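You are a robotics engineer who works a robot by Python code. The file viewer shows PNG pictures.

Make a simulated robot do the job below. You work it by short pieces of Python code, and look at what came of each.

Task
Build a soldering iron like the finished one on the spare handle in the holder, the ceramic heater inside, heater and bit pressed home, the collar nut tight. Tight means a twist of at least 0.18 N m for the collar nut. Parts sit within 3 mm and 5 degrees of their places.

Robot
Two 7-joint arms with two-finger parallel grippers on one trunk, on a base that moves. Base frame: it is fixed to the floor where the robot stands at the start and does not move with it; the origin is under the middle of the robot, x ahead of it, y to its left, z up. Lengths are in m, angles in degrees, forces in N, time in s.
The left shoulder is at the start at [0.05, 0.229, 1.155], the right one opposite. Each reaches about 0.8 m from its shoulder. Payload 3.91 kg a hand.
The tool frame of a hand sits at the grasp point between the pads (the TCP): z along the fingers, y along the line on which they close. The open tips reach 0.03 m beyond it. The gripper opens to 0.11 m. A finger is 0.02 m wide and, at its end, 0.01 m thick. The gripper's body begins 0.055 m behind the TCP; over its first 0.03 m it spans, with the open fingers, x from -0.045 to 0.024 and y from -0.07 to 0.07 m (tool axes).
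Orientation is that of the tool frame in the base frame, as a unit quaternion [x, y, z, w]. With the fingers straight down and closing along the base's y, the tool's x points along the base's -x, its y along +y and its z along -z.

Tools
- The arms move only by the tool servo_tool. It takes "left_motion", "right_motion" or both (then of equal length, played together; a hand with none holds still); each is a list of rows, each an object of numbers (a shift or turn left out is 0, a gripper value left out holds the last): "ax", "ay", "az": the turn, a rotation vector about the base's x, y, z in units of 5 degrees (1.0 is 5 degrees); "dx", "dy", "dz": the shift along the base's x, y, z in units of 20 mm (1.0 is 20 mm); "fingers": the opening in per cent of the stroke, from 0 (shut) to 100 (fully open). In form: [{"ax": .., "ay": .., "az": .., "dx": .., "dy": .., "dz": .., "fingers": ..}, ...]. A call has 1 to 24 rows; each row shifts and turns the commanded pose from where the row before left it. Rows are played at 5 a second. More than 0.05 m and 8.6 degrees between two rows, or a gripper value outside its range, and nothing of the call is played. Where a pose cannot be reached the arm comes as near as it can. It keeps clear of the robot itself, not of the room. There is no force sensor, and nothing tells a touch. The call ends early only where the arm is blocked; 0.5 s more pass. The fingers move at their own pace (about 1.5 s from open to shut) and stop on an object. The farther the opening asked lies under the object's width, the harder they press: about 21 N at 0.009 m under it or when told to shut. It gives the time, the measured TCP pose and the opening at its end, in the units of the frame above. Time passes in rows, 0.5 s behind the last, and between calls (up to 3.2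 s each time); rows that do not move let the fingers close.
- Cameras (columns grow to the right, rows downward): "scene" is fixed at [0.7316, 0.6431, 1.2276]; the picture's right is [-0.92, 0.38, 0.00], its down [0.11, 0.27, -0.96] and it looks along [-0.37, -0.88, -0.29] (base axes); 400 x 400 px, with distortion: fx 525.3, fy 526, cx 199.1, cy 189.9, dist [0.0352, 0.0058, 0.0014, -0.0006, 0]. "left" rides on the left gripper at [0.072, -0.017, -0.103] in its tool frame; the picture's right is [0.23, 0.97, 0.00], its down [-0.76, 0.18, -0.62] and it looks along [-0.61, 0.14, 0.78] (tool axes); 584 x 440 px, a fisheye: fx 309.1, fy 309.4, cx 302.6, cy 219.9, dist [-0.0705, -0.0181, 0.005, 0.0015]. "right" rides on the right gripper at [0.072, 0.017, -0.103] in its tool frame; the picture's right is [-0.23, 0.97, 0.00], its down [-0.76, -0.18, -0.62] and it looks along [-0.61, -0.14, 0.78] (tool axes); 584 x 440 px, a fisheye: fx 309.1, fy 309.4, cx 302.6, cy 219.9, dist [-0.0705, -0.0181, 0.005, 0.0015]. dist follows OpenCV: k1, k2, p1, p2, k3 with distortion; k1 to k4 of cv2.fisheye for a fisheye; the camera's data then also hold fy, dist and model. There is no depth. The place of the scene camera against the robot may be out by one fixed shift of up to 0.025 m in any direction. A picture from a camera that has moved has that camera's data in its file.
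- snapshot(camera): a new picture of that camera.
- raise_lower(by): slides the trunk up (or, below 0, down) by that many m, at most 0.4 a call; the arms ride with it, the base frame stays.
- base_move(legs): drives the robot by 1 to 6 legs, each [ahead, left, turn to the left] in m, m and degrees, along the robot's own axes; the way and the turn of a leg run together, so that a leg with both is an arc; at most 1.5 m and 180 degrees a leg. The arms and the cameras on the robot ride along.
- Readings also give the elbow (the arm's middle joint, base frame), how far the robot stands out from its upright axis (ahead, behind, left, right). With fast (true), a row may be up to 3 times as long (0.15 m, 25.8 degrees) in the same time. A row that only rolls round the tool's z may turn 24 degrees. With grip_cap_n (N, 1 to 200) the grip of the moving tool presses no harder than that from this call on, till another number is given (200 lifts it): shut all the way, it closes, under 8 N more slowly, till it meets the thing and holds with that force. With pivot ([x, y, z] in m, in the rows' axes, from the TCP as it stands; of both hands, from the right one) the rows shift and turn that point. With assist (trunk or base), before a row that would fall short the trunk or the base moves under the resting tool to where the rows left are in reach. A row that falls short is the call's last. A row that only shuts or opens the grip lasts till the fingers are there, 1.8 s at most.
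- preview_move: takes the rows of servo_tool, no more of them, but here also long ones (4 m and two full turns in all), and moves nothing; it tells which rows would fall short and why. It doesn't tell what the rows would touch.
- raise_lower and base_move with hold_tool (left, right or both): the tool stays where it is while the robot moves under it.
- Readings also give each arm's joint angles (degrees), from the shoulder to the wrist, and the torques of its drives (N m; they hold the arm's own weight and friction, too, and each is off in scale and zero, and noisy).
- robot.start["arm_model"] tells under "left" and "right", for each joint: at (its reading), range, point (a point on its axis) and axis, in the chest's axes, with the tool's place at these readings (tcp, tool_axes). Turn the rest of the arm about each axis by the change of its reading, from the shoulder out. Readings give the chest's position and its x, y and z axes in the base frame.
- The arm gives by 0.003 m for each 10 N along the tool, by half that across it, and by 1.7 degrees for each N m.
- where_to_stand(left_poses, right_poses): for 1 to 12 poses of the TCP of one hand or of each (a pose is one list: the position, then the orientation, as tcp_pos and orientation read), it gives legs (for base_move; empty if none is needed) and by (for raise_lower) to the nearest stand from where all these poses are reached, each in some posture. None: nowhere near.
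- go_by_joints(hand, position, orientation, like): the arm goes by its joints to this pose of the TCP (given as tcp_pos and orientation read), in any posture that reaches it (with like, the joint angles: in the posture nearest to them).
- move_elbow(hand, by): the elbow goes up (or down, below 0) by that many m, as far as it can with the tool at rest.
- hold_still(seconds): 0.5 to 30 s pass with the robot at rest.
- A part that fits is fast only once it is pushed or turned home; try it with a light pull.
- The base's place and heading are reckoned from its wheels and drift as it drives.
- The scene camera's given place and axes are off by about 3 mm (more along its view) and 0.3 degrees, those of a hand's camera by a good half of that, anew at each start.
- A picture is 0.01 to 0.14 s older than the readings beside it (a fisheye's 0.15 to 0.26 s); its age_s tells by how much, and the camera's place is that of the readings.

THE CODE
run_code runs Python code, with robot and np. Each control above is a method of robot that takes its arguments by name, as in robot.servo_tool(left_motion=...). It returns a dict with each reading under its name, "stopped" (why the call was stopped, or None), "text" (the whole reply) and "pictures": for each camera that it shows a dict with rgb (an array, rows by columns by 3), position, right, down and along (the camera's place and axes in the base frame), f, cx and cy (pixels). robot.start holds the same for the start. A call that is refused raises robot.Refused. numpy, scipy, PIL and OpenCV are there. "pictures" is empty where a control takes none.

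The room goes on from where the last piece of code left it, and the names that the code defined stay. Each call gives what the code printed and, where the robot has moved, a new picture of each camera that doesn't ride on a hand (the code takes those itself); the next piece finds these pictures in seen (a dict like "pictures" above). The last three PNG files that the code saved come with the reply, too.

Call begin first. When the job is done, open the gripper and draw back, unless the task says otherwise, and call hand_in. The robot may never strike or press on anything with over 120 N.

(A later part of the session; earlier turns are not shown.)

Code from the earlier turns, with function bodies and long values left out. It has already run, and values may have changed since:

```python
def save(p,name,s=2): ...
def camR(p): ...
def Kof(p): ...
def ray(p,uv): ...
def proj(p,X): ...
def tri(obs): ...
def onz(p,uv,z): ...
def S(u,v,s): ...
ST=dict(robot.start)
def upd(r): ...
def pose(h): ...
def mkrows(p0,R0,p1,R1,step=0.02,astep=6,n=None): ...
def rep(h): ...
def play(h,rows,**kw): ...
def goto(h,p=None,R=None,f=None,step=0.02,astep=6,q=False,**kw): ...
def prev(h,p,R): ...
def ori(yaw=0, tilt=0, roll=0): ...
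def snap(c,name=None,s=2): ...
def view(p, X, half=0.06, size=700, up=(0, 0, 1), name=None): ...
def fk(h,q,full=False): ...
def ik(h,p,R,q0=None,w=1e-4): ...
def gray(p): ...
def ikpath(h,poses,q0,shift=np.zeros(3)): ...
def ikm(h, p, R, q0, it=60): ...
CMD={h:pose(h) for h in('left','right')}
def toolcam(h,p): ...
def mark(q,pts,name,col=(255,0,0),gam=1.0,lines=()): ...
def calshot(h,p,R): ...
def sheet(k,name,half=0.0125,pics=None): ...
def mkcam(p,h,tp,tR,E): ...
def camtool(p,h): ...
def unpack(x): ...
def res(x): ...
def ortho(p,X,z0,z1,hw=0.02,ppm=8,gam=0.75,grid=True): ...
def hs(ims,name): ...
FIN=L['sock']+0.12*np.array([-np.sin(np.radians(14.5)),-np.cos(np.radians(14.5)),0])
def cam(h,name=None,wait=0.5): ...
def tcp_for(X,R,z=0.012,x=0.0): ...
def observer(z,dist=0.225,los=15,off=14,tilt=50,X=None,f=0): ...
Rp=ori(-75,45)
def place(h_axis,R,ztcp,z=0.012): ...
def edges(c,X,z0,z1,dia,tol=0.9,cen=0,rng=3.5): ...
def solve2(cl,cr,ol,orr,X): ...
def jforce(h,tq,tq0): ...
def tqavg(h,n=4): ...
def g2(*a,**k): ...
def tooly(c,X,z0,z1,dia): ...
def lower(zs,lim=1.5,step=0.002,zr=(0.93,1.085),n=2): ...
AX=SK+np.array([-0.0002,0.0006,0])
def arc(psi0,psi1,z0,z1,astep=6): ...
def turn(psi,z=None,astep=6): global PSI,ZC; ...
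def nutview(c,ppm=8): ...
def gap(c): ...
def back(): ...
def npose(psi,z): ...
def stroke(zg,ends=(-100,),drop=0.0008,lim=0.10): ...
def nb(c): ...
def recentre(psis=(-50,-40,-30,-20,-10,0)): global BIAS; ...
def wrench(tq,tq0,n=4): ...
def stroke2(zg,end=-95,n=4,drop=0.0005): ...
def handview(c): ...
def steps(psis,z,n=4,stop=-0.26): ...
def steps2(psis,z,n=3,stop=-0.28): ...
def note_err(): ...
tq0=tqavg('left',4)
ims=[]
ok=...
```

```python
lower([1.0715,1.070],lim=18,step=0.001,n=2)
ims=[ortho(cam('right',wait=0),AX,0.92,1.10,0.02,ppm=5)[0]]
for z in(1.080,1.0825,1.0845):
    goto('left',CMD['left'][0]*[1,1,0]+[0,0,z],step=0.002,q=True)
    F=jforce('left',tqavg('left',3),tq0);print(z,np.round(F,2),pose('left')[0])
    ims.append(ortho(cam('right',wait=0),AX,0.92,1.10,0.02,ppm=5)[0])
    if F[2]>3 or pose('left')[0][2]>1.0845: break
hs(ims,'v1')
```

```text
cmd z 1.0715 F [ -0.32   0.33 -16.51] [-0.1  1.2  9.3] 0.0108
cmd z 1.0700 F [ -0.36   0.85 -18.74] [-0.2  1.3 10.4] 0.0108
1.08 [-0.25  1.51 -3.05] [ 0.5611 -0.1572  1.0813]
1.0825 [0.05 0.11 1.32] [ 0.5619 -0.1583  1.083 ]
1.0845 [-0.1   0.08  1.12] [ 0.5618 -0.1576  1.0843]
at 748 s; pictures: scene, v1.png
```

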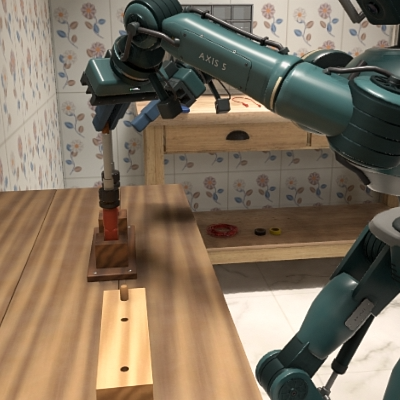

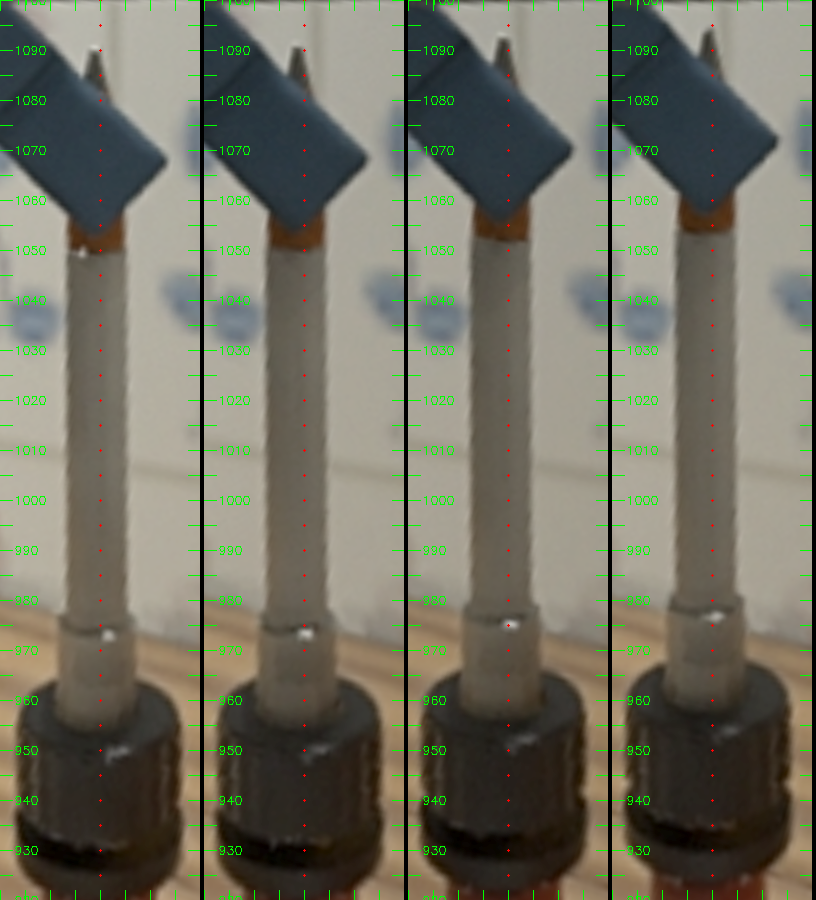

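```python
lower([1.080],lim=10,step=0.001)
play('left',[dict(fingers=f) for f in (10,14,22,35,45)])
goto('left',CMD['left'][0]-Rp.apply([0,0,0.08]),step=0.008,q=True)
goto('left',[0.50,0.10,1.15],ori(-40,45),f=100)
goto('right',[0.44,-0.225,1.09],ori(-12,48),f=100)
cr=cam('right');save(cr,'v2.png',1.5)
FINx=FIN+np.array([-0.0001,-0.0005,0])
hs([ortho(cr,AX,0.90,1.10,0.025,ppm=5)[0],ortho(cr,FINx,0.90,1.10,0.025,ppm=5)[0]],'v1')
```

```text
cmd z 1.0800 F [-0.42  0.53 -3.43] [-0.  -0.1  1.7] 0.0108
left t 757.8 pos [0.5007 0.1017 1.1498] err mm [ 0.7  1.7 -0.2] rot err [-0.14 -0.16 -0.17] w 0.1096 stop None
   q [104.1, 57.9, -67.9, 102.6, 99.1, -76.4, 9.3] tq [10.42, -2.29, 5.42, -1.26, -0.1, 0.52, 0.12]
right t 759.0 pos [ 0.4408 -0.2242  1.0892] err mm [ 0.8  0.8 -0.8] rot err [-0.16  0.09  0.24] w 0.0775 stop None
   q [114.5, 33.8, -84.8, 123.5, -110.3, 102.7, -84.1] tq [9.8, -0.41, 4.85, -2.32, -0.63, 0.07, -0.05]
at 760 s; pictures: scene, v2.png, v1.png
```

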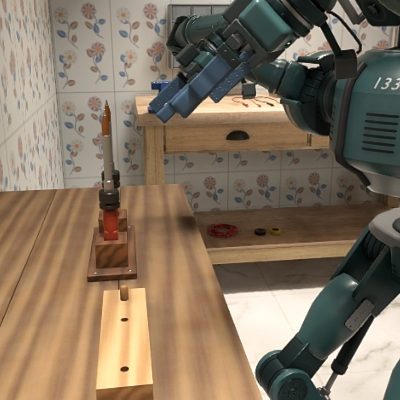

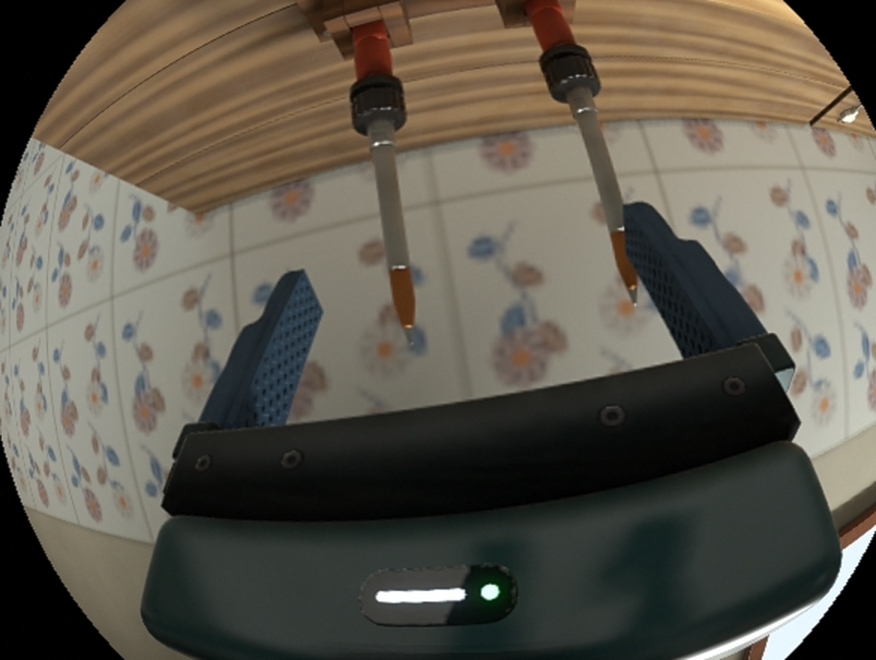

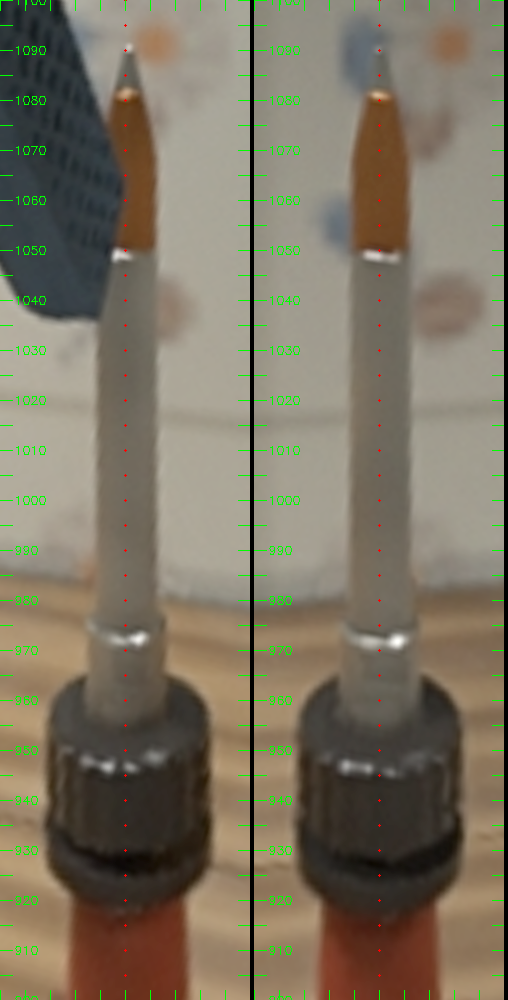

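```python
goto('right',[0.41,-0.22,1.14],ori(-8,35),f=100)
upd(robot.hold_still(seconds=2));cr=cam('right',wait=0);save(cr,'v2.png',1.5);print(ST['left_gripper_width'],ST['right_gripper_width'])
```

```text
right t 760.8 pos [ 0.4117 -0.2191  1.1382] err mm [ 1.7  0.9 -1.8] rot err [-0.28  0.37  0.2 ] w 0.1101 stop None
   q [125.0, 34.1, -83.3, 114.7, -87.2, 100.7, -93.2] tq [9.24, -1.17, 4.27, -2.99, -0.65, 0.08, -0.05]
0.1096 0.1101
at 763 s; pictures: scene, v2.png
```

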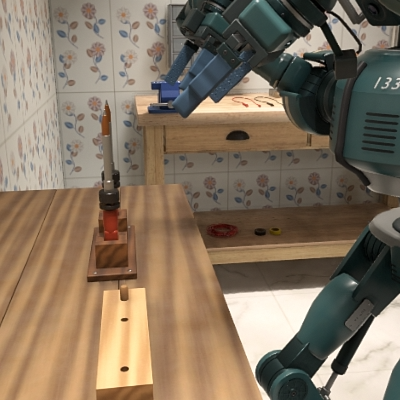

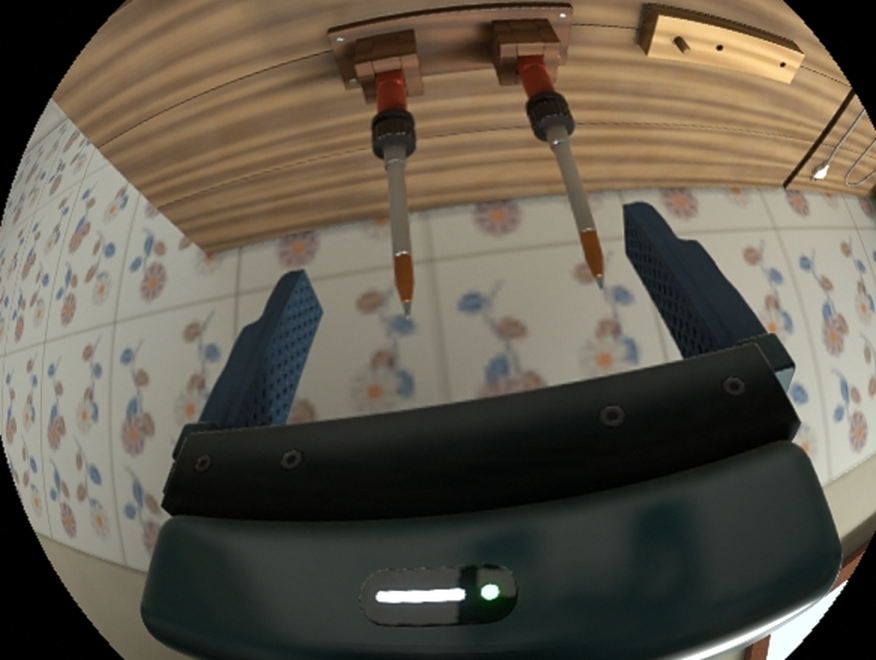

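Request:
hand_in()

```text
Handed in.
```

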